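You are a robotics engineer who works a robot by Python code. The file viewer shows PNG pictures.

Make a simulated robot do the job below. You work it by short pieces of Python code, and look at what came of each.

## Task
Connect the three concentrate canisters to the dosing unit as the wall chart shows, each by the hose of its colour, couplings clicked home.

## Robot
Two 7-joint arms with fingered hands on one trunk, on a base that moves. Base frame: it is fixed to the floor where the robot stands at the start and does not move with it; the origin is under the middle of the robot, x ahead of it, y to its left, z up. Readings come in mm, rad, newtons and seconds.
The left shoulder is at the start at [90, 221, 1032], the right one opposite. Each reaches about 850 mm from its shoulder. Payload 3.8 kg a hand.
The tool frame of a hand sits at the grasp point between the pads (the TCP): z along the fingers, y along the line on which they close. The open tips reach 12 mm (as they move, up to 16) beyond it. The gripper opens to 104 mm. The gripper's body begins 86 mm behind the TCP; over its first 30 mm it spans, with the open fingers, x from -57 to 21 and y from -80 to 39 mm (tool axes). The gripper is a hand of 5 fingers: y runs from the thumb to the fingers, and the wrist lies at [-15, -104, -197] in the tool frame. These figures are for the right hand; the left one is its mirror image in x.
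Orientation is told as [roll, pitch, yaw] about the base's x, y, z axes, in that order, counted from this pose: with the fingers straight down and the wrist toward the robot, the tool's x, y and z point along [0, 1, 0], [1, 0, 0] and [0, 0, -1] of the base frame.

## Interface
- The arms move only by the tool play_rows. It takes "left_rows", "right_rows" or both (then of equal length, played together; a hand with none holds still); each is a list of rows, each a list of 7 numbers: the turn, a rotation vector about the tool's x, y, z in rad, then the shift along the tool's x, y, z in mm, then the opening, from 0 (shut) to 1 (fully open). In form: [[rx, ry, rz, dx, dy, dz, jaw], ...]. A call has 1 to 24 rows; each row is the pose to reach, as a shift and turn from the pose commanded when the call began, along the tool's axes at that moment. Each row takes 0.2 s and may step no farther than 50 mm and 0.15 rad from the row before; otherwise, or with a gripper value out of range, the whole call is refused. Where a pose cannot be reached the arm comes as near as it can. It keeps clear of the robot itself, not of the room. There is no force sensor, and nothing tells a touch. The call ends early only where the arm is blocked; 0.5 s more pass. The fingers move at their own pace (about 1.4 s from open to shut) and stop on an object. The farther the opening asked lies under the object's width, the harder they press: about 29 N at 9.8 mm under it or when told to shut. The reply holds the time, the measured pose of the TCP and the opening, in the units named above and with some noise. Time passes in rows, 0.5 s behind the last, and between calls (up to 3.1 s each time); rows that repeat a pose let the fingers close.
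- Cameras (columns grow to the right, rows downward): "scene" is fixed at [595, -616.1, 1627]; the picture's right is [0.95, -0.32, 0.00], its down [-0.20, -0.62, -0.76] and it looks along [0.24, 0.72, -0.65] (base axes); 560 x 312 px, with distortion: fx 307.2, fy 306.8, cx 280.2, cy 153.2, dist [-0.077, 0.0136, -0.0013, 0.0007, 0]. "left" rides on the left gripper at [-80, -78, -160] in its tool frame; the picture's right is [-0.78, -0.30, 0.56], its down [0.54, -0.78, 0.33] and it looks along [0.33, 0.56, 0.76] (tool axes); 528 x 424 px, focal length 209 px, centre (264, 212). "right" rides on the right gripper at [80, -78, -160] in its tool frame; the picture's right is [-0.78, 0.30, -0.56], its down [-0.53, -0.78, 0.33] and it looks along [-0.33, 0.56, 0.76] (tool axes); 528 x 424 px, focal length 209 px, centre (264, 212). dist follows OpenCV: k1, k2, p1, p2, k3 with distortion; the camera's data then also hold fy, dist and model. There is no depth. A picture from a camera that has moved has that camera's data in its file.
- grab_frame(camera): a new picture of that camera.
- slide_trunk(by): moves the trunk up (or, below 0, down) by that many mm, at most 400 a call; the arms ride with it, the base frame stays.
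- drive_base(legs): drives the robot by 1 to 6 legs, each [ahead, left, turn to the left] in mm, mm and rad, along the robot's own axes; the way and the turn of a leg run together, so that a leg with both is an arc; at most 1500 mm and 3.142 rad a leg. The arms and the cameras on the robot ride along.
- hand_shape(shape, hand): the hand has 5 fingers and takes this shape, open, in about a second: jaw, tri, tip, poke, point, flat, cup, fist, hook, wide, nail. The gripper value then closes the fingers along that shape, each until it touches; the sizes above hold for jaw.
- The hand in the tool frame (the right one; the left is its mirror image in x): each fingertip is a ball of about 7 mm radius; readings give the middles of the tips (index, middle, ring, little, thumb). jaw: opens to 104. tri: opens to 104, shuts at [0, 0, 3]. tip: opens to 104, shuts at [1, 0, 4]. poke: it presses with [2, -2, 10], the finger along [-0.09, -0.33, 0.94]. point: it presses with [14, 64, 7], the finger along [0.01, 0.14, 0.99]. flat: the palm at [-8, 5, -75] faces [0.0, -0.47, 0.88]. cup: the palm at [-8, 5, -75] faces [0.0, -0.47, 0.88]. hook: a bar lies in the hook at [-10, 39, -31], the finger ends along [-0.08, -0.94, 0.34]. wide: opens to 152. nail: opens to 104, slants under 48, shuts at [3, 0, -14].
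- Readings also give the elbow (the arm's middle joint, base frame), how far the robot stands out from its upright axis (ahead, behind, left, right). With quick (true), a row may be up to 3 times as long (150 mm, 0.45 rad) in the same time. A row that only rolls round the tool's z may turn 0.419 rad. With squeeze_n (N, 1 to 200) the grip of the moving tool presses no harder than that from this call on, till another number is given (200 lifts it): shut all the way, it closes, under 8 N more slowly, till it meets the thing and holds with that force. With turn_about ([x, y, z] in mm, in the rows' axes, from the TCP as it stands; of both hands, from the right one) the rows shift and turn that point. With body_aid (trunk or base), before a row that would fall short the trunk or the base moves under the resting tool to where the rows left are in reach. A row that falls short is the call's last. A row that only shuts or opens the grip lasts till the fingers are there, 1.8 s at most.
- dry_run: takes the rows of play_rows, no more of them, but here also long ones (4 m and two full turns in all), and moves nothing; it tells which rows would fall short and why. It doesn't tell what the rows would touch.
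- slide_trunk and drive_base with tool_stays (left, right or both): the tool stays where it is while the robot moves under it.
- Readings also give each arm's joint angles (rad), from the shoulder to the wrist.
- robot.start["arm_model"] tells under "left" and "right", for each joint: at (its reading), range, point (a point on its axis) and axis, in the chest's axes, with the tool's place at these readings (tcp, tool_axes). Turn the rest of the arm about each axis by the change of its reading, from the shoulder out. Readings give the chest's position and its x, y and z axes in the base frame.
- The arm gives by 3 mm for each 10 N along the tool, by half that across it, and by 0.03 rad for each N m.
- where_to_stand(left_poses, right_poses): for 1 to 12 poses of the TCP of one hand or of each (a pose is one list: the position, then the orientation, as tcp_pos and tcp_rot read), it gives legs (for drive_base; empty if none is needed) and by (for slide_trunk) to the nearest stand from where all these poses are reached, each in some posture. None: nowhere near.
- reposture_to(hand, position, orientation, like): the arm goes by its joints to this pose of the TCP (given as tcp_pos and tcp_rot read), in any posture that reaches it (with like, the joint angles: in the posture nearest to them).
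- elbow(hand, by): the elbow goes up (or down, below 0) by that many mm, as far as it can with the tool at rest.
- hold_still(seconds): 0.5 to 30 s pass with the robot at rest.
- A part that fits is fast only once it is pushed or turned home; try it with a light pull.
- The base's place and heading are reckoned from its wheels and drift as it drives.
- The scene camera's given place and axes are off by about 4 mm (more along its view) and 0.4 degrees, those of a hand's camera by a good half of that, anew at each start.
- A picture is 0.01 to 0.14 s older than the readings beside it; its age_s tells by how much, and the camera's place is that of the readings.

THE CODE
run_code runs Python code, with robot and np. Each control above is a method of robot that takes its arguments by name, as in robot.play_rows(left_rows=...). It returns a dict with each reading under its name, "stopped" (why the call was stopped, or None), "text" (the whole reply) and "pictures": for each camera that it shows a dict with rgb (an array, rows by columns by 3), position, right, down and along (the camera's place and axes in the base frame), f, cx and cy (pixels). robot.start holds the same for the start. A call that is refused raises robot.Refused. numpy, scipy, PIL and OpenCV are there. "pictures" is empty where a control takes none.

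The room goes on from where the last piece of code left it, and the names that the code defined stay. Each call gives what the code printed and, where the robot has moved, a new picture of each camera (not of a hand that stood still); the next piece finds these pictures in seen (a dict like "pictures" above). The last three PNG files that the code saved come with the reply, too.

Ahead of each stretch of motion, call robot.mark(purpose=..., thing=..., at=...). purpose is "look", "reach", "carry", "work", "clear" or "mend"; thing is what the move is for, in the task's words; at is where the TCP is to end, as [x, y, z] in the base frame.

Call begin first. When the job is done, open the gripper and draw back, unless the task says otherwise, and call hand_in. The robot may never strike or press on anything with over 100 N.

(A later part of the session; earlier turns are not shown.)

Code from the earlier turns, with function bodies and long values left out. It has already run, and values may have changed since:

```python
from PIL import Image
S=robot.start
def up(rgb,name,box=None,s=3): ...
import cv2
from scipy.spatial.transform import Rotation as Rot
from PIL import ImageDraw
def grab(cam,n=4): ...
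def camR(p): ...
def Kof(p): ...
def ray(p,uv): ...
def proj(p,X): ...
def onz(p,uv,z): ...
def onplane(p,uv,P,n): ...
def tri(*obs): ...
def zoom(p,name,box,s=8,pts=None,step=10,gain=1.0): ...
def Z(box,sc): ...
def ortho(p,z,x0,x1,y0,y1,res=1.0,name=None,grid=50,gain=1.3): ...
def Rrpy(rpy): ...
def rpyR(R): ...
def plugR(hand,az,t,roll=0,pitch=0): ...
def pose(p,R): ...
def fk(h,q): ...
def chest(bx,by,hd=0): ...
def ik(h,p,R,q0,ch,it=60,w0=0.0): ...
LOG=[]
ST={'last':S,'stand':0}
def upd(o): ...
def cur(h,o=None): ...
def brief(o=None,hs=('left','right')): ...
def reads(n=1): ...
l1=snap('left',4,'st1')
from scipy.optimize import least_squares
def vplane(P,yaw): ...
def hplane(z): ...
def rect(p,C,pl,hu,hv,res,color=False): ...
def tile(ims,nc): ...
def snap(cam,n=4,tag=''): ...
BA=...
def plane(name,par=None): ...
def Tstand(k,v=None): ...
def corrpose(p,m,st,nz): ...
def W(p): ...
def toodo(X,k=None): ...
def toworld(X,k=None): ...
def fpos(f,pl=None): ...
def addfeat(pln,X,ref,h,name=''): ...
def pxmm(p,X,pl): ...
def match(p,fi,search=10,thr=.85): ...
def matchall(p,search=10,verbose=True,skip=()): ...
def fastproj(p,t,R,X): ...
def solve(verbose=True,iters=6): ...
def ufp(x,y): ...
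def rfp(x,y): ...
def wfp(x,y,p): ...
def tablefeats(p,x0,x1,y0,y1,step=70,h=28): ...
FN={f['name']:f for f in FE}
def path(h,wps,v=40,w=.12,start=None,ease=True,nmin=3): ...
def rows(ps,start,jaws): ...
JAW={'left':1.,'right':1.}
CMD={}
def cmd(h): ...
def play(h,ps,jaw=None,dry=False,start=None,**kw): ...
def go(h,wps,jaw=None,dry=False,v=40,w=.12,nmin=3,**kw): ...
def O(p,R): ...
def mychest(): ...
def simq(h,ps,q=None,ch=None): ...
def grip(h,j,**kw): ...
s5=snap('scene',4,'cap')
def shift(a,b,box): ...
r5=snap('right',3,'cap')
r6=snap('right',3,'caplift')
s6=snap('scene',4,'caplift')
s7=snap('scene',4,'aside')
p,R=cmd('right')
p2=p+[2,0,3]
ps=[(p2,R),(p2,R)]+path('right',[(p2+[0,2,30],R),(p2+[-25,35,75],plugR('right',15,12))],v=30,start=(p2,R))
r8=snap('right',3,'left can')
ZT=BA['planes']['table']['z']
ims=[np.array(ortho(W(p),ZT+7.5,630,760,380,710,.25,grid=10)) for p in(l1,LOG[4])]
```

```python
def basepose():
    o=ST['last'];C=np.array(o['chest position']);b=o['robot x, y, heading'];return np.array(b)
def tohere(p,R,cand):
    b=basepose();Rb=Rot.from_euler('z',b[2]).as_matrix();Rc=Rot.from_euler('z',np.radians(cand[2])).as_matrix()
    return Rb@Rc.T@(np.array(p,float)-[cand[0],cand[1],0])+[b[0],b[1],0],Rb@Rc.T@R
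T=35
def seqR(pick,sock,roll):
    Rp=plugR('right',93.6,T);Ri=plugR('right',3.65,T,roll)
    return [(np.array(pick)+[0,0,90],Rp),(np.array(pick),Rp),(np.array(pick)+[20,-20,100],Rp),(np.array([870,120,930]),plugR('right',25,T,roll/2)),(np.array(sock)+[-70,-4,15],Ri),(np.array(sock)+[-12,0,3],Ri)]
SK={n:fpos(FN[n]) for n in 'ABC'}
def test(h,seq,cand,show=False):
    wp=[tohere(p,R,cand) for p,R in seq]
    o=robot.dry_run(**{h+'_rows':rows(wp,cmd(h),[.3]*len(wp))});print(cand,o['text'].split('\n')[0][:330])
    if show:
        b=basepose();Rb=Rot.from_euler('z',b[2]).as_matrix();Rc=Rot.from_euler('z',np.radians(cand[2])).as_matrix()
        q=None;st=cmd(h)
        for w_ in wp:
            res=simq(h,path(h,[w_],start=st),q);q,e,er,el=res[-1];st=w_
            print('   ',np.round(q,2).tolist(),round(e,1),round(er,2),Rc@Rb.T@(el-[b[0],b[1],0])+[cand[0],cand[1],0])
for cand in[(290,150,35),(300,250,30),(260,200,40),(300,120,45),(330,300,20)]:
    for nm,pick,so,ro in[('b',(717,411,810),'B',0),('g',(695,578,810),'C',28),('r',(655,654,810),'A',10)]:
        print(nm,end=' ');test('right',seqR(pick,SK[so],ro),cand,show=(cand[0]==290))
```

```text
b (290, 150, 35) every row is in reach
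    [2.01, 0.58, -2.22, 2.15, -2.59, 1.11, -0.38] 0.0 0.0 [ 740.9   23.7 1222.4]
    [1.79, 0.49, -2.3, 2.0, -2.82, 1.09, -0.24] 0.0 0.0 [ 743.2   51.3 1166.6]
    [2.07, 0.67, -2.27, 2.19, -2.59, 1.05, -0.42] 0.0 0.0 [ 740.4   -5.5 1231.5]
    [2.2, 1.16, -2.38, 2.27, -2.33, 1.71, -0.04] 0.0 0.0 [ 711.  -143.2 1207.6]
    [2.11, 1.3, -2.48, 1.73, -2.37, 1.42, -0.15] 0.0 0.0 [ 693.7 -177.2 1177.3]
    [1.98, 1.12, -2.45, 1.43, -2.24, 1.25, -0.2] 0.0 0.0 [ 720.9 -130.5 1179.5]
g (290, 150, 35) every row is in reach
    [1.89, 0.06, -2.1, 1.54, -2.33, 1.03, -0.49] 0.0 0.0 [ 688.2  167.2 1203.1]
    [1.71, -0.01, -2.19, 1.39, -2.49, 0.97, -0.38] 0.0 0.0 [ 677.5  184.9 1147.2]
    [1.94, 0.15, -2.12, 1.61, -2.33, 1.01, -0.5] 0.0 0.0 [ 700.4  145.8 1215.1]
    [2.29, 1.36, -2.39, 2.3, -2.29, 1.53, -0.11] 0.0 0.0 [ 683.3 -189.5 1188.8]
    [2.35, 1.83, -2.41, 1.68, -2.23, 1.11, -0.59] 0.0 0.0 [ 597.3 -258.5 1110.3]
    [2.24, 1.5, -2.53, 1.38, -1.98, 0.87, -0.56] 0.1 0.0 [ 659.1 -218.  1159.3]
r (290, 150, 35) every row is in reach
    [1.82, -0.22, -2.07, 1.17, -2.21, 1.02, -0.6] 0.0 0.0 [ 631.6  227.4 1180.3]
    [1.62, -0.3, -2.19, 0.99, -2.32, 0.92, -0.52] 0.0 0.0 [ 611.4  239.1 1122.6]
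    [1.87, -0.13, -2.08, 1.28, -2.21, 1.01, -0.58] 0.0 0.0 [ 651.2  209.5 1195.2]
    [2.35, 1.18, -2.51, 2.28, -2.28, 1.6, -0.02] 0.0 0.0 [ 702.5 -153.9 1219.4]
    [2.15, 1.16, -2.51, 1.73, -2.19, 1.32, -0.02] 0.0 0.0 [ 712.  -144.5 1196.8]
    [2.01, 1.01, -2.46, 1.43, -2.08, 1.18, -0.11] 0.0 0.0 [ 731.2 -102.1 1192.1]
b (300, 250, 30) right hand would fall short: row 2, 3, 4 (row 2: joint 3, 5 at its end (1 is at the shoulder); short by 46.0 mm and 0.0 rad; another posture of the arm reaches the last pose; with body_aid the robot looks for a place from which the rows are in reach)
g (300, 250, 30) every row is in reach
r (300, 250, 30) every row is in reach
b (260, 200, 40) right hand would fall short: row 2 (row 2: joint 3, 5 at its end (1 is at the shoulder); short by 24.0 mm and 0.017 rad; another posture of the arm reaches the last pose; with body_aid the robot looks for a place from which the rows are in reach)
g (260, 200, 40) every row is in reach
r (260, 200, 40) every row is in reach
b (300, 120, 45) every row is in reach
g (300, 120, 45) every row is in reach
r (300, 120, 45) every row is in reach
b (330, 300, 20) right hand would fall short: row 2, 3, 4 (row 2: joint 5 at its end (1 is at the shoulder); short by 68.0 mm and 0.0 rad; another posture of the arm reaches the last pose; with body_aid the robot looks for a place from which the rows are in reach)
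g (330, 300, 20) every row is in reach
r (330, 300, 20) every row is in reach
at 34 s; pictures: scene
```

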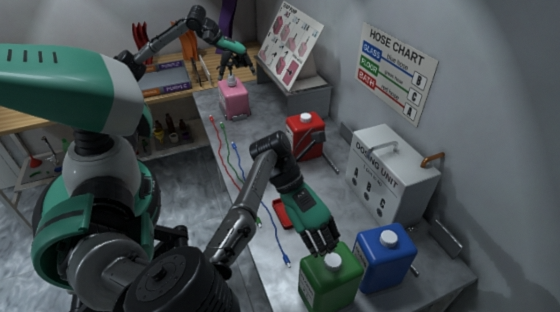

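```python
cand=(288,128,37)
for nm,pick,so,ro in[('b',(717,411,810),'B',0),('g',(695,578,810),'C',28),('r',(655,654,810),'A',10)]:
    print(nm,end=' ');test('right',seqR(pick,SK[so],ro),cand)
def basepose():
    C,Rc=mychest();hd=np.arctan2(-Rc[0,1],Rc[1,1]);b=ST['last']['robot x, y, heading'];return np.array([b[0],b[1],hd])
def driveto(x,y,hd,**kw):
    b=basepose();th=np.radians(hd)-b[2];d=Rot.from_euler('z',-b[2]).apply([x-b[0],y-b[1],0])[:2]
    V=np.array([[np.sin(th),-(1-np.cos(th))],[1-np.cos(th),np.sin(th)]])/th if abs(th)>1e-3 else np.eye(2)
    a=np.linalg.solve(V,d);print('leg',a,round(th,3))
    o=upd(robot.drive_base(legs=[[float(a[0]),float(a[1]),float(th)]],**kw));k=ST['stand'];ST['stand']+=1;BA['stand'][k+1]=BA['stand'].get(k,np.zeros(3)).copy();CMD.clear();brief();return o
robot.mark(purpose='reach',thing='blue hose, left coupling',at=[717,411,811])
upd(robot.hand_shape(shape='tip',hand='right'));JAW['right']=1.;print(ST['last']['right_fingertips'])
driveto(*cand)
ra=snap('right',3,'st2');la=snap('left',3,'st2');sa=snap('scene',3,'st2')
```

```text
b (288, 128, 37) every row is in reach
g (288, 128, 37) every row is in reach
r (288, 128, 37) every row is in reach
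[[0.5, 55.2, 3.3], [-8.9, -3.4, -42.1], [-26.1, -7.4, -51.6], [-37.1, -8.6, -57.0], [0.8, -59.2, 1.5]]
leg [  9.5 157.4] 0.648
left [394.6, 686.5, 1157.8] [-0.004, -0.003, 0.654] w 98.4 elbow [25.0, 577.9, 1183.3] q [0.588, 1.588, 0.147, 2.039, 1.571, -1.524, 0.471]
right [799.6, 232.0, 1063.6] [0.206, 0.0, -0.649] w 99.9 elbow [709.9, -73.7, 1296.9] q [2.452, 0.836, -2.108, 2.093, -1.693, 1.758, -0.689]
base [287.6, 126.9, 0.653] chest [291.0, 134.0, 1164.8] [0.7859, 0.6054, -0.1264] out [495.0, 370.0, 578.0, 493.0] t 37.7
at 38 s; pictures: scene, right, left
```

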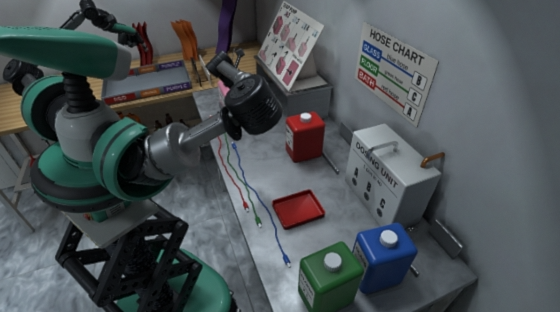

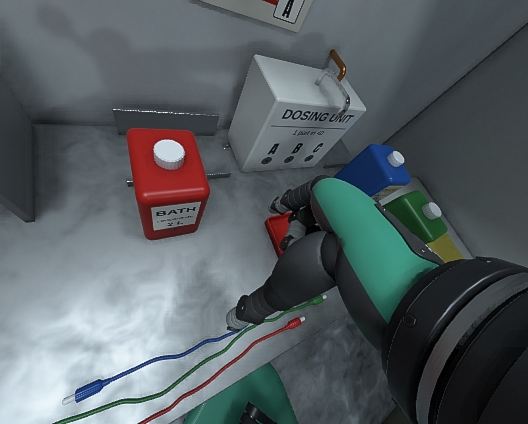

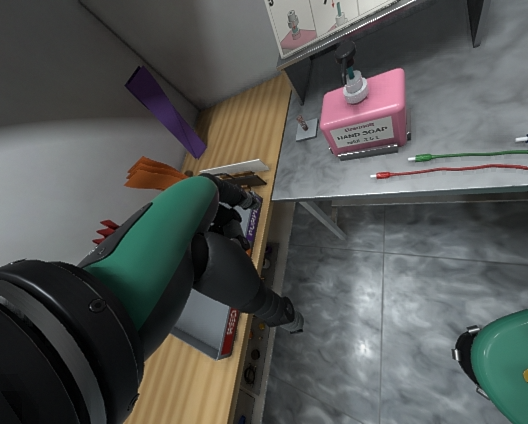

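```python
matchall(ra,16);matchall(la,16);solve(False);matchall(ra,5);matchall(la,5);solve(3)
ZT=BA['planes']['table']['z']
robot.mark(purpose='reach',thing='blue hose, left coupling',at=[717,411,811])
Rp=plugR('right',93.6,T)
go('right',[O([740,350,940],plugR('right',85,30)),O([717.5,408,852],Rp)],jaw=.26)
rb=snap('right',4,'hover blue');print(ST['last']['right_fingertips']);brief(hs=['right'])
matchall(rb,6);solve(1)
zoom(rb,'a.png',(180,150,340,330),6,gain=1.3)
ortho(W(rb),BA['planes']['table']['z']+7.5,680,760,370,460,.1,'b.png',grid=10)
```

```text
26 right st2 {'unit': 10, 'red': 2, 'table': 4}
27 left st2 {'table': 5}
26 right st2 {'unit': 10, 'red': 2, 'table': 5}
27 left st2 {'table': 8}
('m', 'left') [-0.2 -0.7  1.5 -1.1  3.2 -3.9] +- [1.2 1.2 1.2 1.9 1.7 1.8]
('m', 'right') [-0.3  0.2 -3.1  0.   0.4 -0.2] +- [0.8 0.7 1.1 1.5 1.5 1.9]
('m', 'scene') [-3.5 -0.6  2.3  2.3 -4.8  1.8] +- [2.1 2.1 1.9 1.7 1.9 2.2]
('s', 1) [-1.2 -1.9  2.9] +- [1.1 1.  2.1]
('s', 2) [-2.5 -7.3 -7.2] +- [1.3 1.2 2.8]
('p', 'unit') [3.68, 11.91] +- [0.18, 1.51]
('p', 'red') [1.99, 5.58] +- [1.31, 1.47]
('p', 'table') [798.2] +- [1.8]
('p', 'wall') [3.69, 4.62] +- [0.37, 2.43]
17 right caplift 4 med px 0.09 [ 1.1 -0.   0.4 -0.5 -1.6 -0.9]
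26 right st2 17 med px 0.06 [-0.1 -0.1  0.1 -0.   0.4  0.1]
27 left st2 8 med px 0.09 [ 0.   0.1  0.   0.5 -0.6  0.8]
right at [720.  413.8 849.7] err [ 3.  -0.2 -2.3] rot err mrad [-1.4 -6.1 -1.1] w 34.4 elbow [746.5, 38.6, 1187.9]
[[0.4, 23.9, 4.4], [-8.9, -4.4, -46.6], [-24.8, -6.8, -56.3], [-36.6, -8.2, -62.3], [0.0, -23.3, 2.7]]
right [720.0, 413.8, 849.7] [0.609, -0.006, 0.069] w 34.4 elbow [746.5, 38.6, 1187.9] q [1.887, 0.541, -2.251, 2.046, -2.702, 1.101, -0.318]
base [287.7, 126.7, 0.653] chest [292.8, 133.0, 1161.9] [0.7858, 0.6048, -0.1292] out [554.0, 370.0, 578.0, 422.0] t 40.2
29 right hover blue {'red': 3, 'table': 14}
('m', 'left') [-0.6 -0.5  0.7 -1.5  2.6 -4. ] +- [1.2 1.1 1.1 1.9 1.6 1.8]
('m', 'right') [ 0.2  0.2 -3.6  0.6 -0.1 -0.4] +- [0.7 0.7 0.9 1.4 1.4 1.7]
('m', 'scene') [-3.4 -0.7  1.6  2.7 -4.9  1.6] +- [2.  2.1 1.8 1.6 1.9 2.1]
('s', 1) [-1.  -1.8  2.6] +- [1.  0.9 2.1]
('s', 2) [-2.4 -7.1 -8.7] +- [1.2 1.1 2.3]
('p', 'unit') [3.69, 11.69] +- [0.18, 1.34]
('p', 'red') [1.84, 5.48] +- [0.98, 1.37]
('p', 'table') [798.52] +- [1.44]
('p', 'wall') [3.7, 4.38] +- [0.36, 2.25]
29 right hover blue 17 med px 0.11 [ 0.2 -0.3  0.   0.1 -0.8 -0.8]
at 40 s; pictures: scene, right, a.png, b.png
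```

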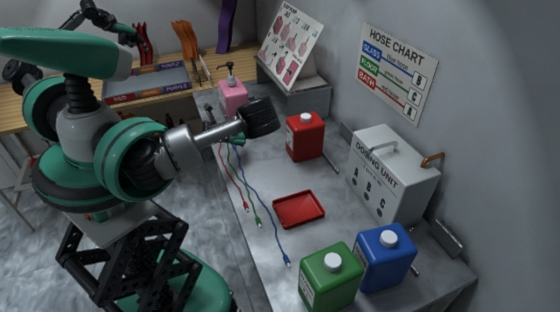

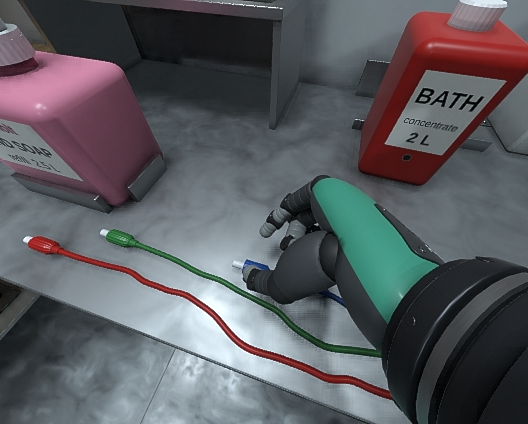

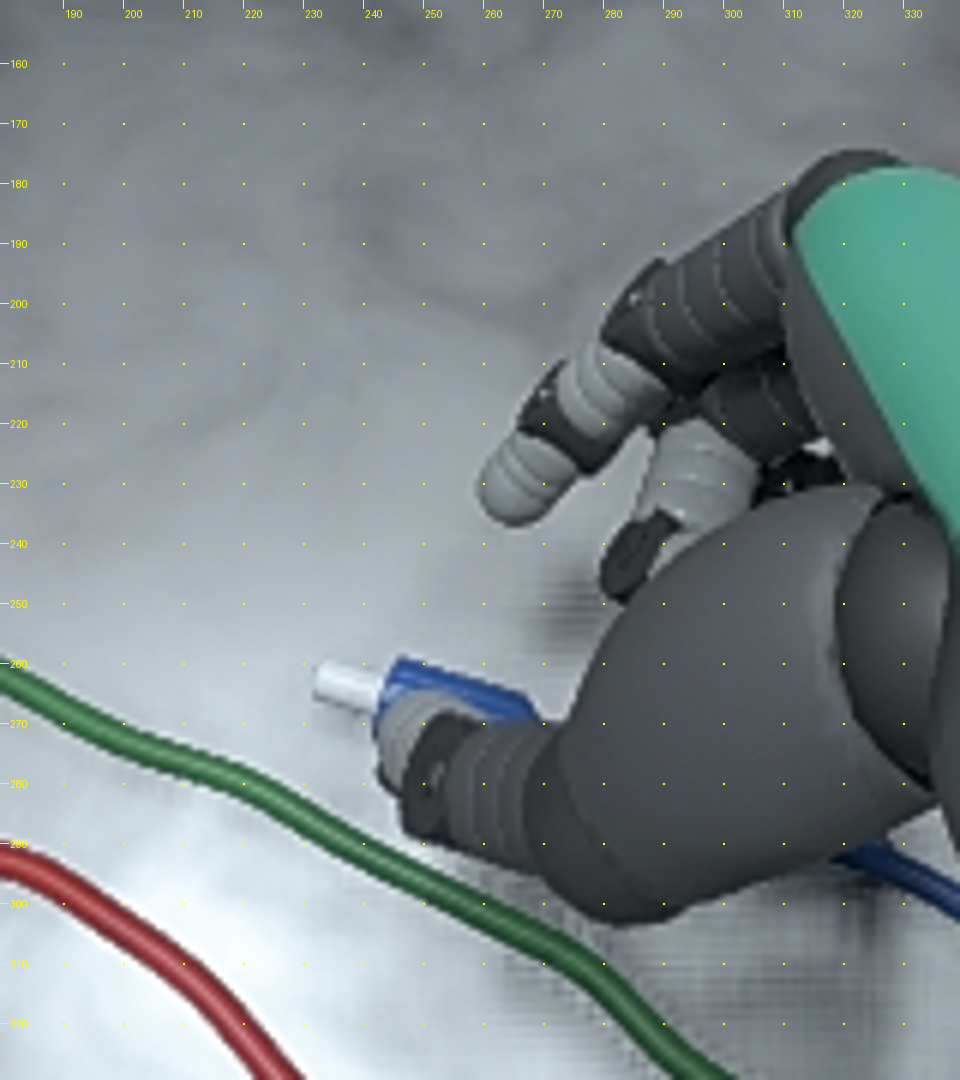

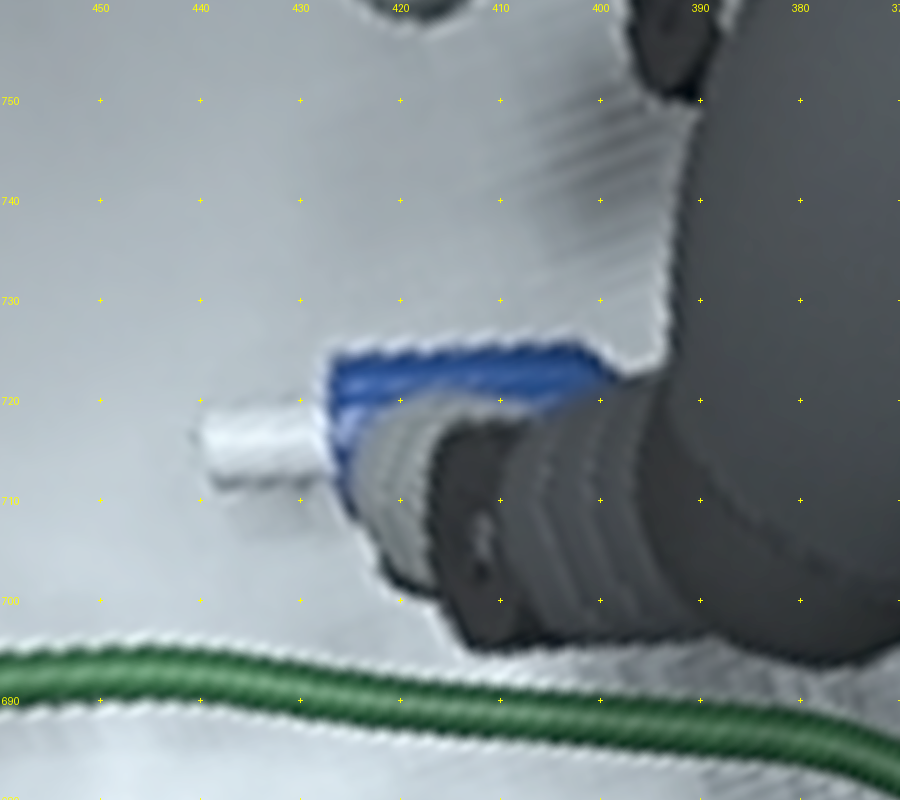

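```python
CAMT={'right':(np.array([80,-78,-160.]),),'left':(np.array([-80,-78,-160.]),)}
def toolW(p):
    """TCP pose in the world frame when picture p was taken (reading, corrected by the adjustment)"""
    h=p['cam'];P,R=cur(h,p['read']);nz=BA['noise'].get(p['i'],np.zeros(6))
    Rc=camR(p);m=BA['mount'][h];t=np.array(p['position'])+Rc@m[:3];Rc=Rc@Rot.from_rotvec(m[3:]).as_matrix();tc=Rc@np.array([0,0,195.])+t
    dR=Rot.from_rotvec(nz[3:]).as_matrix();P=tc+dR@(P-tc)+nz[:3];R=dR@R
    Rs,ts=Tstand(p['stand']);return Rs@P+ts,Rs@R
def camT(p):
    """the camera in the tool frame"""
    P,R=toolW(p);q=W(p);q=dict(q);q['position']=R.T@(q['position']-P)
    for k in('right','down','along'):q[k]=R.T@q[k]
    return q
def sync(p): CMD[p['cam']]=O(*toolW(p))
for p in(rb,ra,r5): print(camT(p)['position'],camT(p)['along']*1000)
tips=np.array(rb['read']['right_fingertips']);print(proj(camT(rb),tips[[0,4]]))
sync(rb);ZT=BA['planes']['table']['z']
robot.mark(purpose='reach',thing='blue hose, left coupling',at=[717,411,811])
ball=np.array([.2,.3,3.6]);Rp=plugR('right',93.3,T)
tgt=np.array([717.4,411.5,ZT+9.3])-Rp@ball
go('right',[O(tgt,Rp)],jaw=.18,v=14)
rc=snap('right',4,'at blue');matchall(rc,5);solve(False);print(ST['last']['right_fingertips'],toolW(rc)[0]-tgt)
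zoom(rc,'a.png',(200,190,320,310),8,gain=1.3)
```

```text
[  81.7  -80.5 -162.6] [-333.   555.7  761.8]
[  81.8  -79.  -160.9] [-332.5  558.1  760.3]
[  81.5  -79.7 -161.5] [-333.9  555.7  761.4]
[[265.3 229.7]
 [251.  273.4]]
right at [714.9 416.2 812.7] err [-1.1  1.4  2. ] rot err mrad [3.  2.2 0.7] w 18.2 elbow [741.9, 49.5, 1160.5]
30 right at blue {'red': 2, 'table': 18}
[[0.0, 15.9, 3.8], [-8.9, -4.4, -46.6], [-25.2, -6.9, -55.5], [-36.6, -8.2, -62.3], [0.7, -16.8, 3.3]] [-0.7  1.9  1.9]
at 42 s; pictures: scene, right, a.png
```

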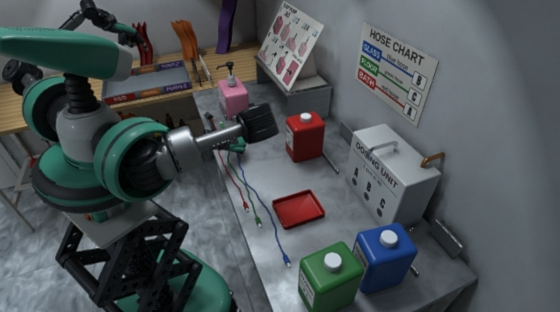

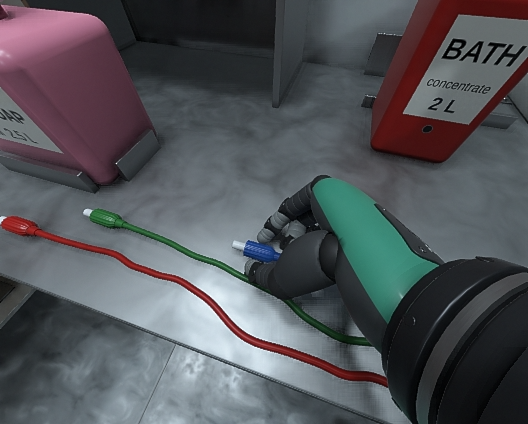

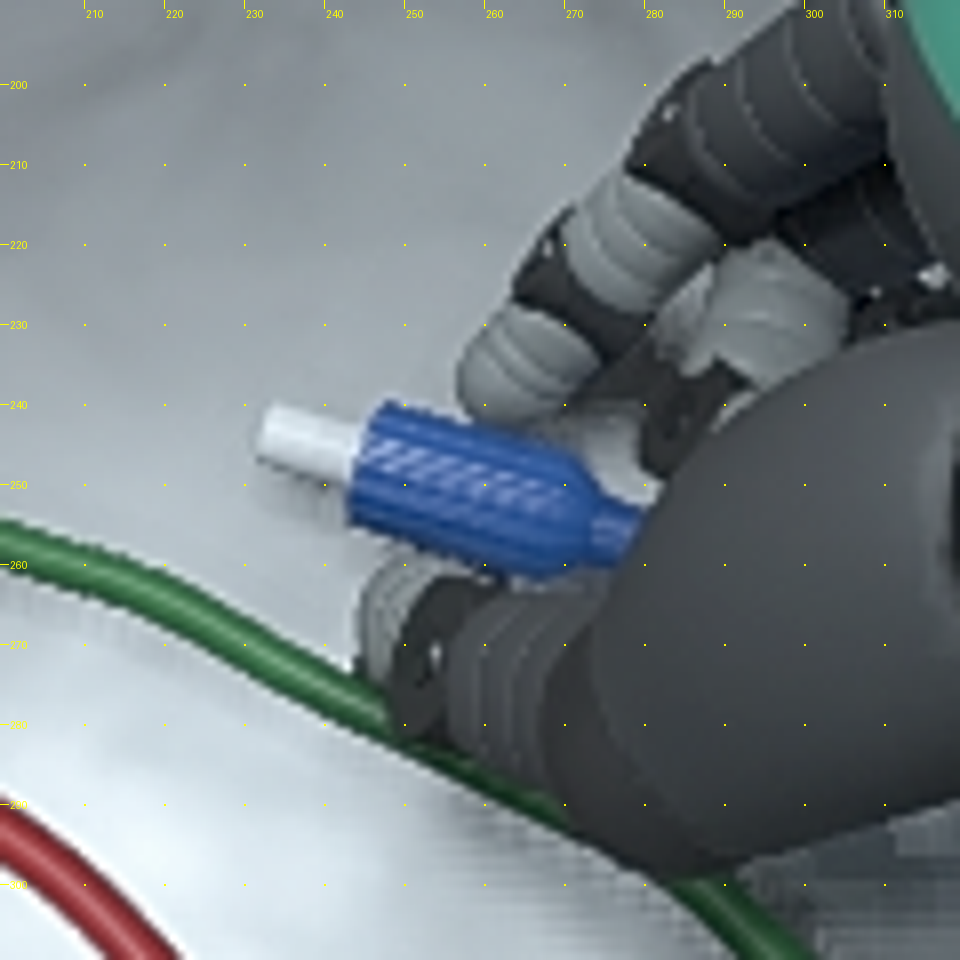

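```python
def mountof(o,h):
    P,R=cur(h,o);p=o['pictures'][h];return R.T@(np.array(p['position'])-P),R.T@camR(p)
MT={}
for h in('left','right'):
    t,R=mountof(S,h);print(h,np.round(t,2).tolist(),np.round(R.T,4).tolist());MT[h]=(t,R)
print(ST['last'].keys(),ST['last']['pictures'].keys())
if 'right' in ST['last']['pictures']:
    t,R=mountof(ST['last'],'right');print(np.round(t,2).tolist(),np.round(R.T,4).tolist())
for i in range(5):
    p=robot.grab_frame(camera='right')['pictures']['right'];print(p['position'],p['along']*1000,p['age_s'])
print(rc['position'],rc['along']*1000, seen['right']['position'])
```

```text
left [-79.97, -78.0, -158.06] [[-0.774, -0.2964, 0.5595], [0.5363, -0.7766, 0.3305], [0.3365, 0.5559, 0.7601]]
right [79.64, -78.52, -159.62] [[-0.7753, 0.2951, -0.5584], [-0.5343, -0.7778, 0.3309], [-0.3367, 0.5549, 0.7607]]
dict_keys(['stopped', 'text', 'time_s', 'left_tcp_pos', 'left_tcp_rot', 'left_gripper_width', 'left_shape', 'left_fingertips', 'left_joint angles', 'left_elbow', 'right_tcp_pos', 'right_tcp_rot', 'right_gripper_width', 'right_shape', 'right_fingertips', 'right_joint angles', 'right_elbow', "right joints allow a turn about the tool's z of", 'trunk travel left (down, up)', 'robot x, y, heading', 'stands out', 'chest position', 'chest axes', 'pictures']) dict_keys([])
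[639.2 383.4 989.8] [ 540.9  203.2 -816.1] 0.034
[639.2 383.4 989.8] [ 540.9  203.2 -816.1] 0.034
[639.2 383.4 989.8] [ 540.9  203.2 -816.1] 0.034
[639.2 383.4 989.8] [ 540.9  203.2 -816.1] 0.034
[639.2 383.4 989.8] [ 540.9  203.2 -816.1] 0.034
[639.2 383.4 989.8] [ 540.9  203.2 -816.1] [639.2 383.4 989.8]
at 42 s; pictures: none, as the robot has not moved
```

```python
np.set_printoptions(precision=2,suppress=True,linewidth=160)
for h in('right','left'):
    ts=[];Rs=[]
    for p in LOG:
        if p['cam']==h and 'read' in p and h+'_tcp_pos' in p['read']:
            P,R=cur(h,p['read']);ts.append(R.T@(p['position']-P));Rs.append(R.T@camR(p))
    if h=='right':
        Rm=Rot.from_matrix(Rs).mean()
        for t,R in zip(ts,Rs):print(t,(Rot.from_matrix(R)*Rm.inv()).as_rotvec()*1e3)
        print(np.mean(ts,0),Rm.as_matrix().T*100)
        MT['right']=(np.array([80,-78,-160.]),Rm.as_matrix())
        M=np.diag([-1,1,1.]);MT['left']=(np.array([-80,-78,-160.]),M@Rm.as_matrix()@M)
print(MT['left'][1].T)
def toolW(p):
    q=W(p);t,Rm=MT[p['cam']];m=BA['mount'][p['cam']]
    Rc=Rm@Rot.from_rotvec(m[3:]).as_matrix();tc=t+Rm@m[:3]
    R=camR(q)@Rc.T;return q['position']-R@tc,R
for p in(rb,rc):
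    print(toolW(p)[0],toworld(cur('right',p['read'])[0]),BA['noise'][p['i']]*[1,1,1,1e3,1e3,1e3])
print(tgt,BA['planes']['table'])
ortho(W(rc),BA['planes']['table']['z']+7.5,690,750,380,460,.08,'b.png',grid=10)
```

```text
[  80.44  -78.03 -161.6 ] [-0.89 -0.87  0.92]
[  80.2   -78.65 -160.47] [ 0.37 -2.78  1.91]
[  80.13  -76.7  -160.02] [0.92 1.53 0.21]
[  79.9   -77.89 -158.87] [0.9  0.32 0.48]
[  80.31  -77.24 -159.46] [ 1.8  -0.21  0.07]
[  78.73  -77.27 -161.01] [-0.49 -3.   -0.12]
[  80.61  -77.56 -158.66] [ 0.42 -0.54  0.3 ]
[  80.1   -77.92 -159.53] [-0.45  0.34 -1.63]
[  79.95  -78.62 -159.5 ] [ 0.96  2.91 -2.98]
[  81.21  -76.99 -158.89] [-1.99 -0.66 -0.22]
[  80.85  -76.8  -158.11] [-2.77  1.49  0.45]
[  80.75  -78.36 -159.81] [0.4  0.81 0.44]
[  79.34  -78.08 -160.56] [0.83 0.64 0.18]
[  80.19  -77.7  -159.73] [[-77.64  29.61 -55.64]
 [-53.46 -77.69  33.26]
 [-33.38  55.57  76.14]]
[[-0.78 -0.3   0.56]
 [ 0.53 -0.78  0.33]
 [ 0.33  0.56  0.76]]
[720.84 408.72 850.05] [721.32 408.38 849.7 ] [ 0.03 -0.53  0.13  0.15 -0.78 -1.25]
[716.35 410.44 812.59] [716.24 410.82 812.7 ] [ 0.29  0.38 -0.15 -0.12  0.04  0.85]
[717.23 409.26 810.65] {'z': np.float64(798.3128705712245)}
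at 42 s; pictures: b.png
```

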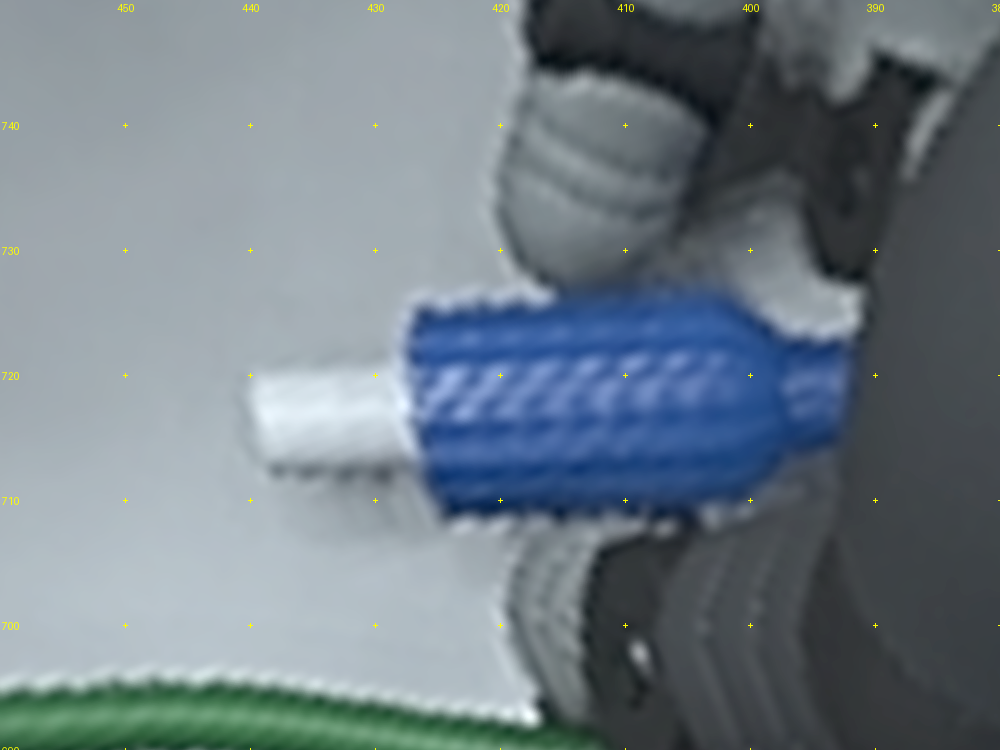

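```python
sync(rc);p,R=cmd('right')
play('right',[(p+[.6,0,-1.6],R),(p+[.8,0,-2.4],R)])
grip('right',0)
rd=snap('right',6,'pinch blue');matchall(rd,5);solve(False);print(toolW(rd)[0])
zoom(rd,'a.png',(215,215,305,285),11,gain=1.3)
```

```text
right at [716.  415.4 811.7] err [ 0.19 -0.41  1.51] rot err mrad [0.39 1.2  0.81] w 19.5 elbow [745.4, 48.2, 1160.7]
right w 7.3 tips [[1.1, 12.5, 4.9], [-9.7, -4.3, -48.2], [-25.2, -6.9, -55.5], [-36.6, -8.2, -62.3], [1.2, -13.9, 3.0]] err [ 0.99 -1.21  2.01] t 43.0
31 right pinch blue {'red': 2, 'table': 19}
[717.21 409.39 812.62]
at 43 s; pictures: scene, right, a.png
```

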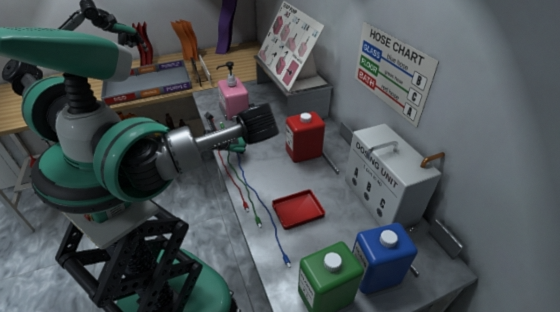

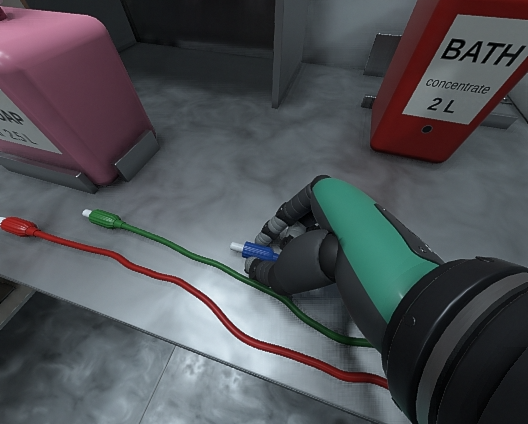

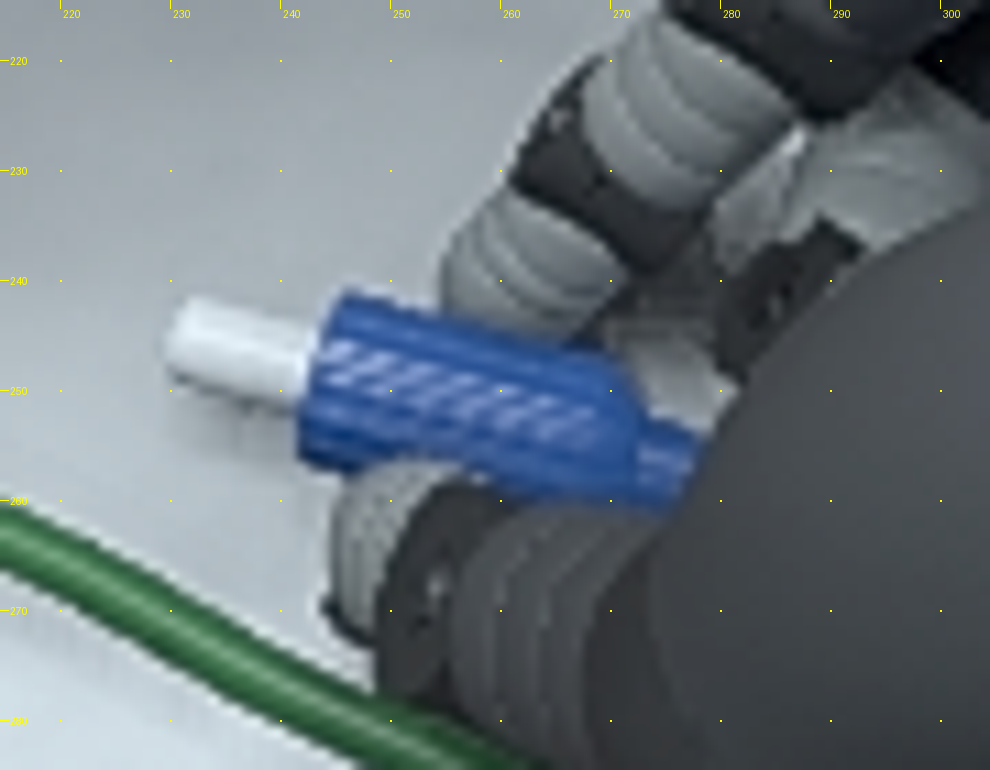

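```python
robot.mark(purpose='carry',thing='blue hose to inlet B',at=[1060,-50,851])
p,R=cmd('right')
go('right',[(p+[0,-4,30],R),(p+[8,-18,70],R)],v=16)
re_=snap('right',6,'lifted blue');print(ST['last']['right_fingertips'])
im=np.hstack([np.array(zoom(q,None,(215,220,295,280),9,gain=1.3)) for q in(rd,re_)]);Image.fromarray(im).save('a.png')
```

```text
right at [724.5 398.4 879.7] err [ 0.69  0.59 -0.49] rot err mrad [-0.6   1.13 -0.18] w 8.2 elbow [746.6, 13.3, 1209.6]
[[1.7, 10.6, 3.9], [-8.3, -1.7, -59.3], [-24.7, -3.7, -65.4], [-36.7, -5.7, -71.1], [0.4, -13.2, 2.9]]
at 45 s; pictures: scene, right, a.png
```

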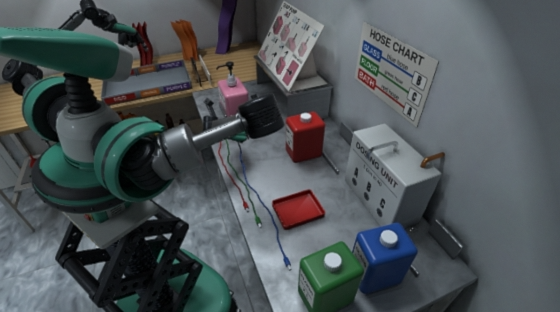

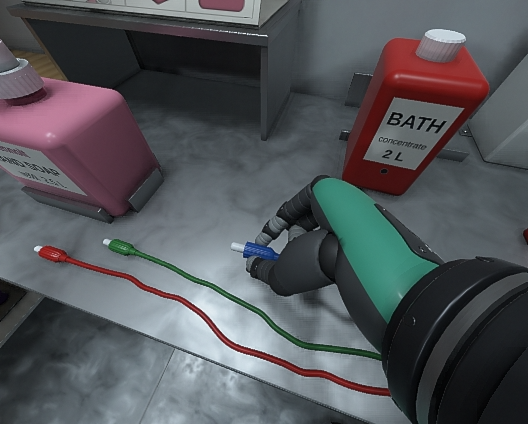

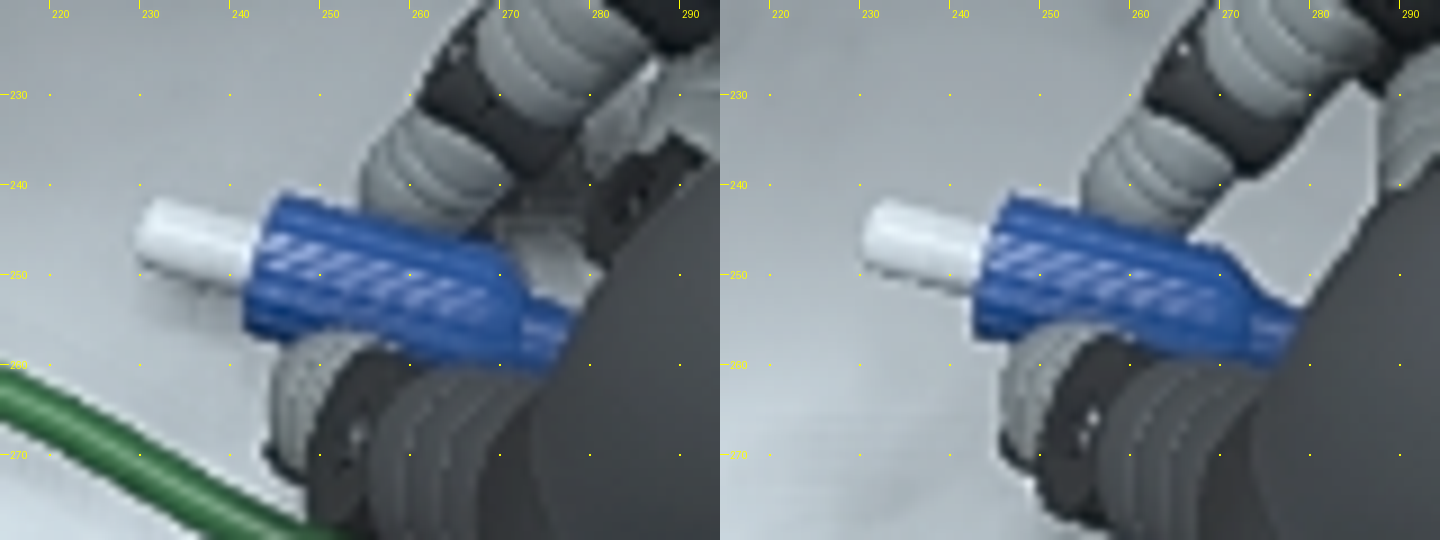

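```python
def camT(p):
    t,Rm=MT[p['cam']];m=BA['mount'][p['cam']];Rc=Rm@Rot.from_rotvec(m[3:]).as_matrix()
    q=dict(p);q.update(position=t+Rm@m[:3],right=Rc[:,0],down=Rc[:,1],along=Rc[:,2]);return q
PL=dict(R=8.,L=24.,Lc=5.,r2=4.3,rs=4.,Ls=14.)
def circ(C,a,r,n=40):
    u=np.cross(a,[.3,.5,.81]);u/=np.linalg.norm(u);v=np.cross(a,u);t=np.linspace(0,2*np.pi,n,endpoint=False)
    return C+r*(np.cos(t)[:,None]*u+np.sin(t)[:,None]*v)
def sdf(poly,Q):
    hull=cv2.convexHull(poly.astype(np.float32),returnPoints=False)[:,0];A=poly[hull];B=np.roll(A,-1,0);E=B-A;n=np.stack([E[:,1],-E[:,0]],1);n/=np.linalg.norm(n,axis=1)[:,None]+1e-12
    if ((A.mean(0)-A)*n).sum(1).mean()>0:n=-n
    return (Q@n.T-(A*n).sum(1)).max(1)
def plugpolys(q,Sh,a):
    t,R=q['position'],camR(q)
    body=fastproj(q,t,R,np.vstack([circ(Sh,a,PL['R']),circ(Sh-a*PL['L'],a,PL['R']),circ(Sh-a*(PL['L']+PL['Lc']),a,PL['r2'])]))
    stem=fastproj(q,t,R,np.vstack([circ(Sh,a,PL['rs']),circ(Sh+a*PL['Ls'],a,PL['rs'])]))
    return body,stem
def chroma(rgb,col):
    I=rgb.astype(float);k={'red':0,'green':1,'blue':2}[col];o=[i for i in range(3) if i!=k]
    return I[...,k]-(I[...,o[0]]+I[...,o[1]])/2
def drawplug(q,Sh,a,name=None,s=10,half=(42,28),extra=None,gain=1.3):
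    c=proj(q,Sh).round().astype(int);box=(c[0]-half[0],c[1]-half[1],c[0]+half[0],c[1]+half[1])
    im=zoom(q,None,box,s,pts=extra,gain=gain);d=ImageDraw.Draw(im)
    for poly in plugpolys(q,Sh,a):
        A=poly[cv2.convexHull(poly.astype(np.float32),returnPoints=False)[:,0]];A=(A-box[:2]+.5)*s;d.line([tuple(x) for x in A]+[tuple(A[0])],fill=(255,255,0))
    t=(proj(q,Sh+a*PL['Ls'])-box[:2]+.5)*s;d.ellipse([t[0]-2,t[1]-2,t[0]+2,t[1]+2],fill=(255,0,0))
    if name:im.save(name)
    return np.array(im)
from scipy.ndimage import map_coordinates
def edgepts(q,Sh,a,col,stem=True,rng=2.5):
    """edge points of the body (by colour) and of the stem (by brightness) near the model's outline"""
    body,st=plugpolys(q,Sh,a);ch=chroma(q['rgb'],col);I=q['rgb'].astype(float).mean(2);out=[]
    oth=np.min([I],0);ts=np.arange(-rng-1.5,rng+1.51,.1)
    c0=proj(q,Sh);ax=proj(q,Sh+a)-c0;sc=np.linalg.norm(ax);ax/=sc
    for kind,poly in(('b',body),('s',st)):
        if kind=='s' and not stem: continue
        A=poly[cv2.convexHull(poly.astype(np.float32),returnPoints=False)[:,0]];A=np.vstack([A,A[:1]]);L=np.r_[0,np.cumsum(np.linalg.norm(np.diff(A,axis=0),axis=1))]
        for x in np.arange(0,L[-1],.7):
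            f=lambda x:np.array([np.interp(x%L[-1],L,A[:,0]),np.interp(x%L[-1],L,A[:,1])])
            P=f(x);tg=f(x+.3)-f(x-.3);n=np.array([tg[1],-tg[0]]);n/=np.linalg.norm(n)
            if n@(P-poly.mean(0))<0:n=-n
            al=(P-c0)@ax/sc
            if kind=='b' and al<-PL['L']+2: continue
            if kind=='s' and al<3: continue
            if kind=='b' and sdf(st,(P+n)[None])[0]<1: continue
            Q=P+ts[:,None]*n;pr=map_coordinates(ch if kind=='b' else I,[Q[:,1],Q[:,0]],order=3);g=-np.gradient(pr,.1)
            if kind=='s': g=np.abs(g)
            g[np.abs(ts)>rng]=0;i=g.argmax()
            if g[i]<(9 if kind=='b' else 10) or abs(ts[i])>rng-.15: continue
            out.append((kind,Q[i]))
    return out
def fitplug(q,Sh,a,col,prior,stem=True,its=3):
    """prior(Sh,a)->residuals that fix what one picture cannot tell"""
    for it in range(its):
        E=edgepts(q,Sh,a,col,stem,rng=[3.5,2,1.5,1.5][it]);Eb=np.array([e[1] for e in E if e[0]=='b']).reshape(-1,2);Es=np.array([e[1] for e in E if e[0]=='s']).reshape(-1,2)
        u=np.cross(a,[.3,.5,.81]);u/=np.linalg.norm(u);v=np.cross(a,u)
        def un(x):
            b=a+u*x[3]/30+v*x[4]/30;return Sh+x[:3],b/np.linalg.norm(b)
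        def res(x):
            S_,a_=un(x);b,s_=plugpolys(q,S_,a_);r=np.r_[sdf(b,Eb),sdf(s_,Es)]/.35
            return np.r_[r/np.sqrt(1+(r/2)**2)*.5,prior(S_,a_)]
        o=least_squares(res,np.zeros(5),diff_step=None,x_scale=1.,method='trf',jac=lambda x:np.array([(res(x+d)-res(x-d))/.02 for d in np.eye(5)*.01]).T);Sh,a=un(o.x)
    return Sh,a,np.vstack([Eb,Es])
def flat(z): return lambda S_,a_:[(S_[2]-z)/.05,a_[2]/.002]
ZT=BA['planes']['table']['z']
a0=np.array([np.cos(np.radians(93.5)),np.sin(np.radians(93.5)),0])
Sw,aw,E=fitplug(W(rd),np.array([716.5,426.5,ZT+8]),a0,'blue',flat(ZT+8));print(Sw,aw)
P,R=toolW(rd);St,at=R.T@(Sw-P),R.T@aw;print('tool',St,at,'tip',St+14*at)
i1=drawplug(W(rd),Sw,aw,extra=E)
upT=R.T@np.array([0,0,1.])
def held(S0,a0,up,sz=.3,sa=.01): return lambda S_,a_:[(S_-S0)@up/sz,(a_-a0)@up/sa]
S2,a2,E=fitplug(camT(re_),St,at,'blue',held(St,at,upT));print(S2,a2,'tip',S2+14*a2)
i2=drawplug(camT(re_),S2,a2,extra=E)
Image.fromarray(np.vstack([i1,i2])).save('a.png')
```

```text
[715.16 424.41 806.43] [-0.08  1.   -0.  ]
tool [ 8.73 -1.13 13.81] [ 0.81 -0.02  0.58] tip [20.14 -1.41 21.92]
[ 8.1  -1.03 13.36] [ 0.81 -0.02  0.58] tip [19.51 -1.3  21.47]
at 45 s; pictures: a.png
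```

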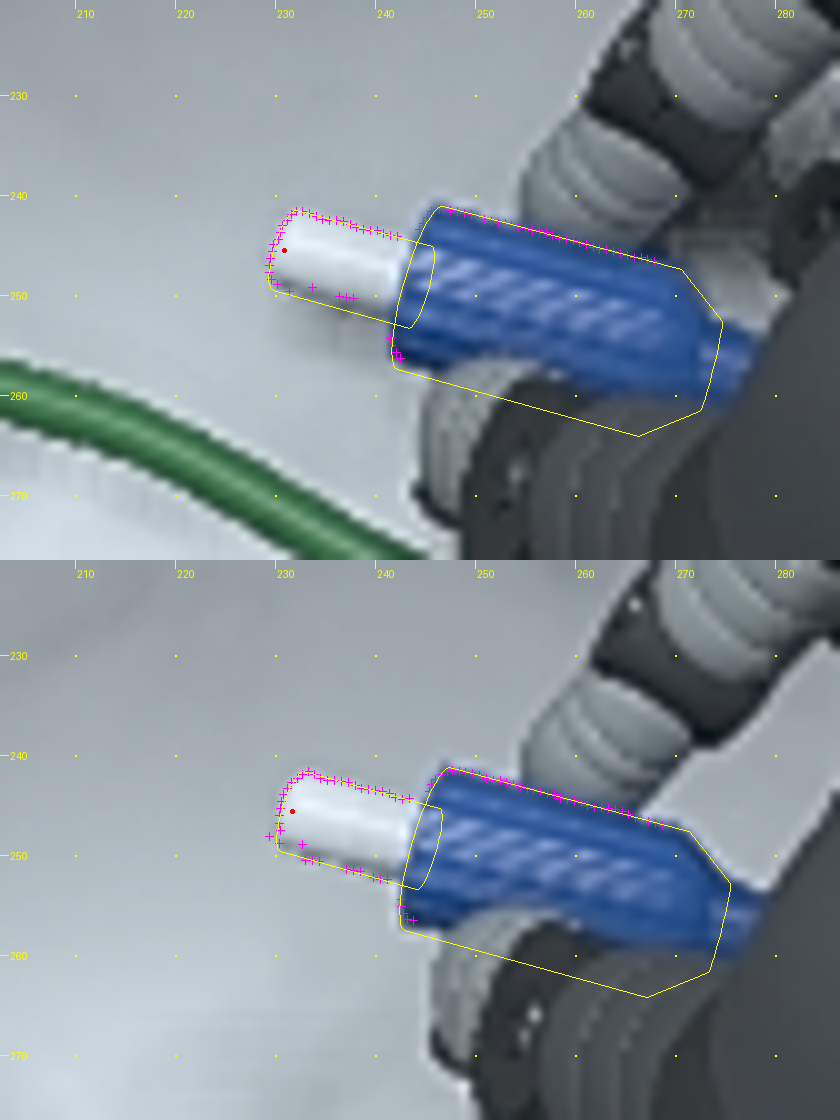

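```python
def Rfor(h,at,nin,roll,t=None):
    R0=plugR(h,np.degrees(np.arctan2(nin[1],nin[0])),t or T,roll);v=R0@at;ax=np.cross(v,nin)
    return Rot.from_rotvec(ax/np.linalg.norm(ax)*np.arctan2(np.linalg.norm(ax),v@nin)).as_matrix()@R0
def sock(n):
    pl=plane(FN[n]['pl']);return fpos(FN[n]),-pl['n']
def before(h,n,Sh,at,d,roll,off=(0,0,0)):
    X,nin=sock(n) if isinstance(n,str) else n;R=Rfor(h,at,nin,roll);return X-nin*d-R@(Sh+at*PL['Ls'])+np.array(off),R
HS,HA=S2,a2
matchall(re_,5);solve(False);sync(re_)
robot.mark(purpose='carry',thing='blue hose to inlet B',at=[1060,-50,853])
wp=[O([790,230,935],plugR('right',60,T)),O([890,40,935],plugR('right',22,T)),O(*before('right','B',HS,HA,40,0,(0,0,4)))]
go('right',wp,dry=True)
go('right',wp,v=36)
rf=snap('right',6,'before B');sf=snap('scene',6,'before B');matchall(rf,8);solve(False);matchall(rf,4);solve(1)
S3,a3,E=fitplug(camT(rf),HS,HA,'blue',held(HS,HA,upT));print(S3,a3,'tip',S3+14*a3,ST['last']['right_fingertips'])
drawplug(camT(rf),S3,a3,'a.png',s=7,half=(90,55),extra=E);zoom(sf,'b.png',(220,130,420,290),6,gain=1.4)
```

```text
32 right lifted blue {'red': 3, 'table': 13}
every row is in reach
right fingertips at the last pose, as now bent (base frame): [[1017.0, -56.0, 854.0], [972.0, -46.0, 900.0], [955.0, -44.0, 897.0], [942.0, -43.0, 894.0], [1015.0, -32.0, 855.0]]
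right at [1013.9  -46.   856.7] err [ 0.92 -0.73 -1.57] rot err mrad [0.66 5.02 0.91] w 3.7 elbow [700.8, -186.8, 1155.5]
33 right before B {'unit': 6}
33 right before B {'unit': 6}
('m', 'left') [ 0.58 -1.17  1.36 -2.27  2.69 -4.61] +- [1.05 0.97 0.93 1.74 1.55 1.6 ]
('m', 'right') [-0.45  0.54 -2.98  1.18 -0.19 -1.56] +- [0.52 0.6  0.78 1.13 1.12 1.22]
('m', 'scene') [-4.04 -0.72  4.25  2.44 -5.56  0.83] +- [1.96 2.   1.46 1.59 1.8  1.93]
('s', 1) [-2.4  -1.3   2.85] +- [0.82 0.77 2.01]
('s', 2) [-2.88 -8.56 -8.48] +- [0.8  0.75 1.88]
('p', 'unit') [3.79, 13.48] +- [0.16, 1.06]
('p', 'red') [2.11, 7.29] +- [0.94, 1.12]
('p', 'table') [799.14] +- [1.16]
('p', 'wall') [3.8, 6.42] +- [0.35, 2.01]
33 right before B 6 med px 0.08 [ 0.34 -0.33 -0.14 -0.74  0.5  -0.31]
[ 8.1  -1.03 13.36] [ 0.81 -0.02  0.58] tip [19.51 -1.3  21.47] [[2.3, 6.0, 3.0], [-7.6, -4.5, -52.3], [-25.1, -7.0, -59.6], [-36.8, -7.3, -66.4], [-0.6, -6.1, 2.0]]
at 51 s; pictures: scene, right, a.png, b.png
```

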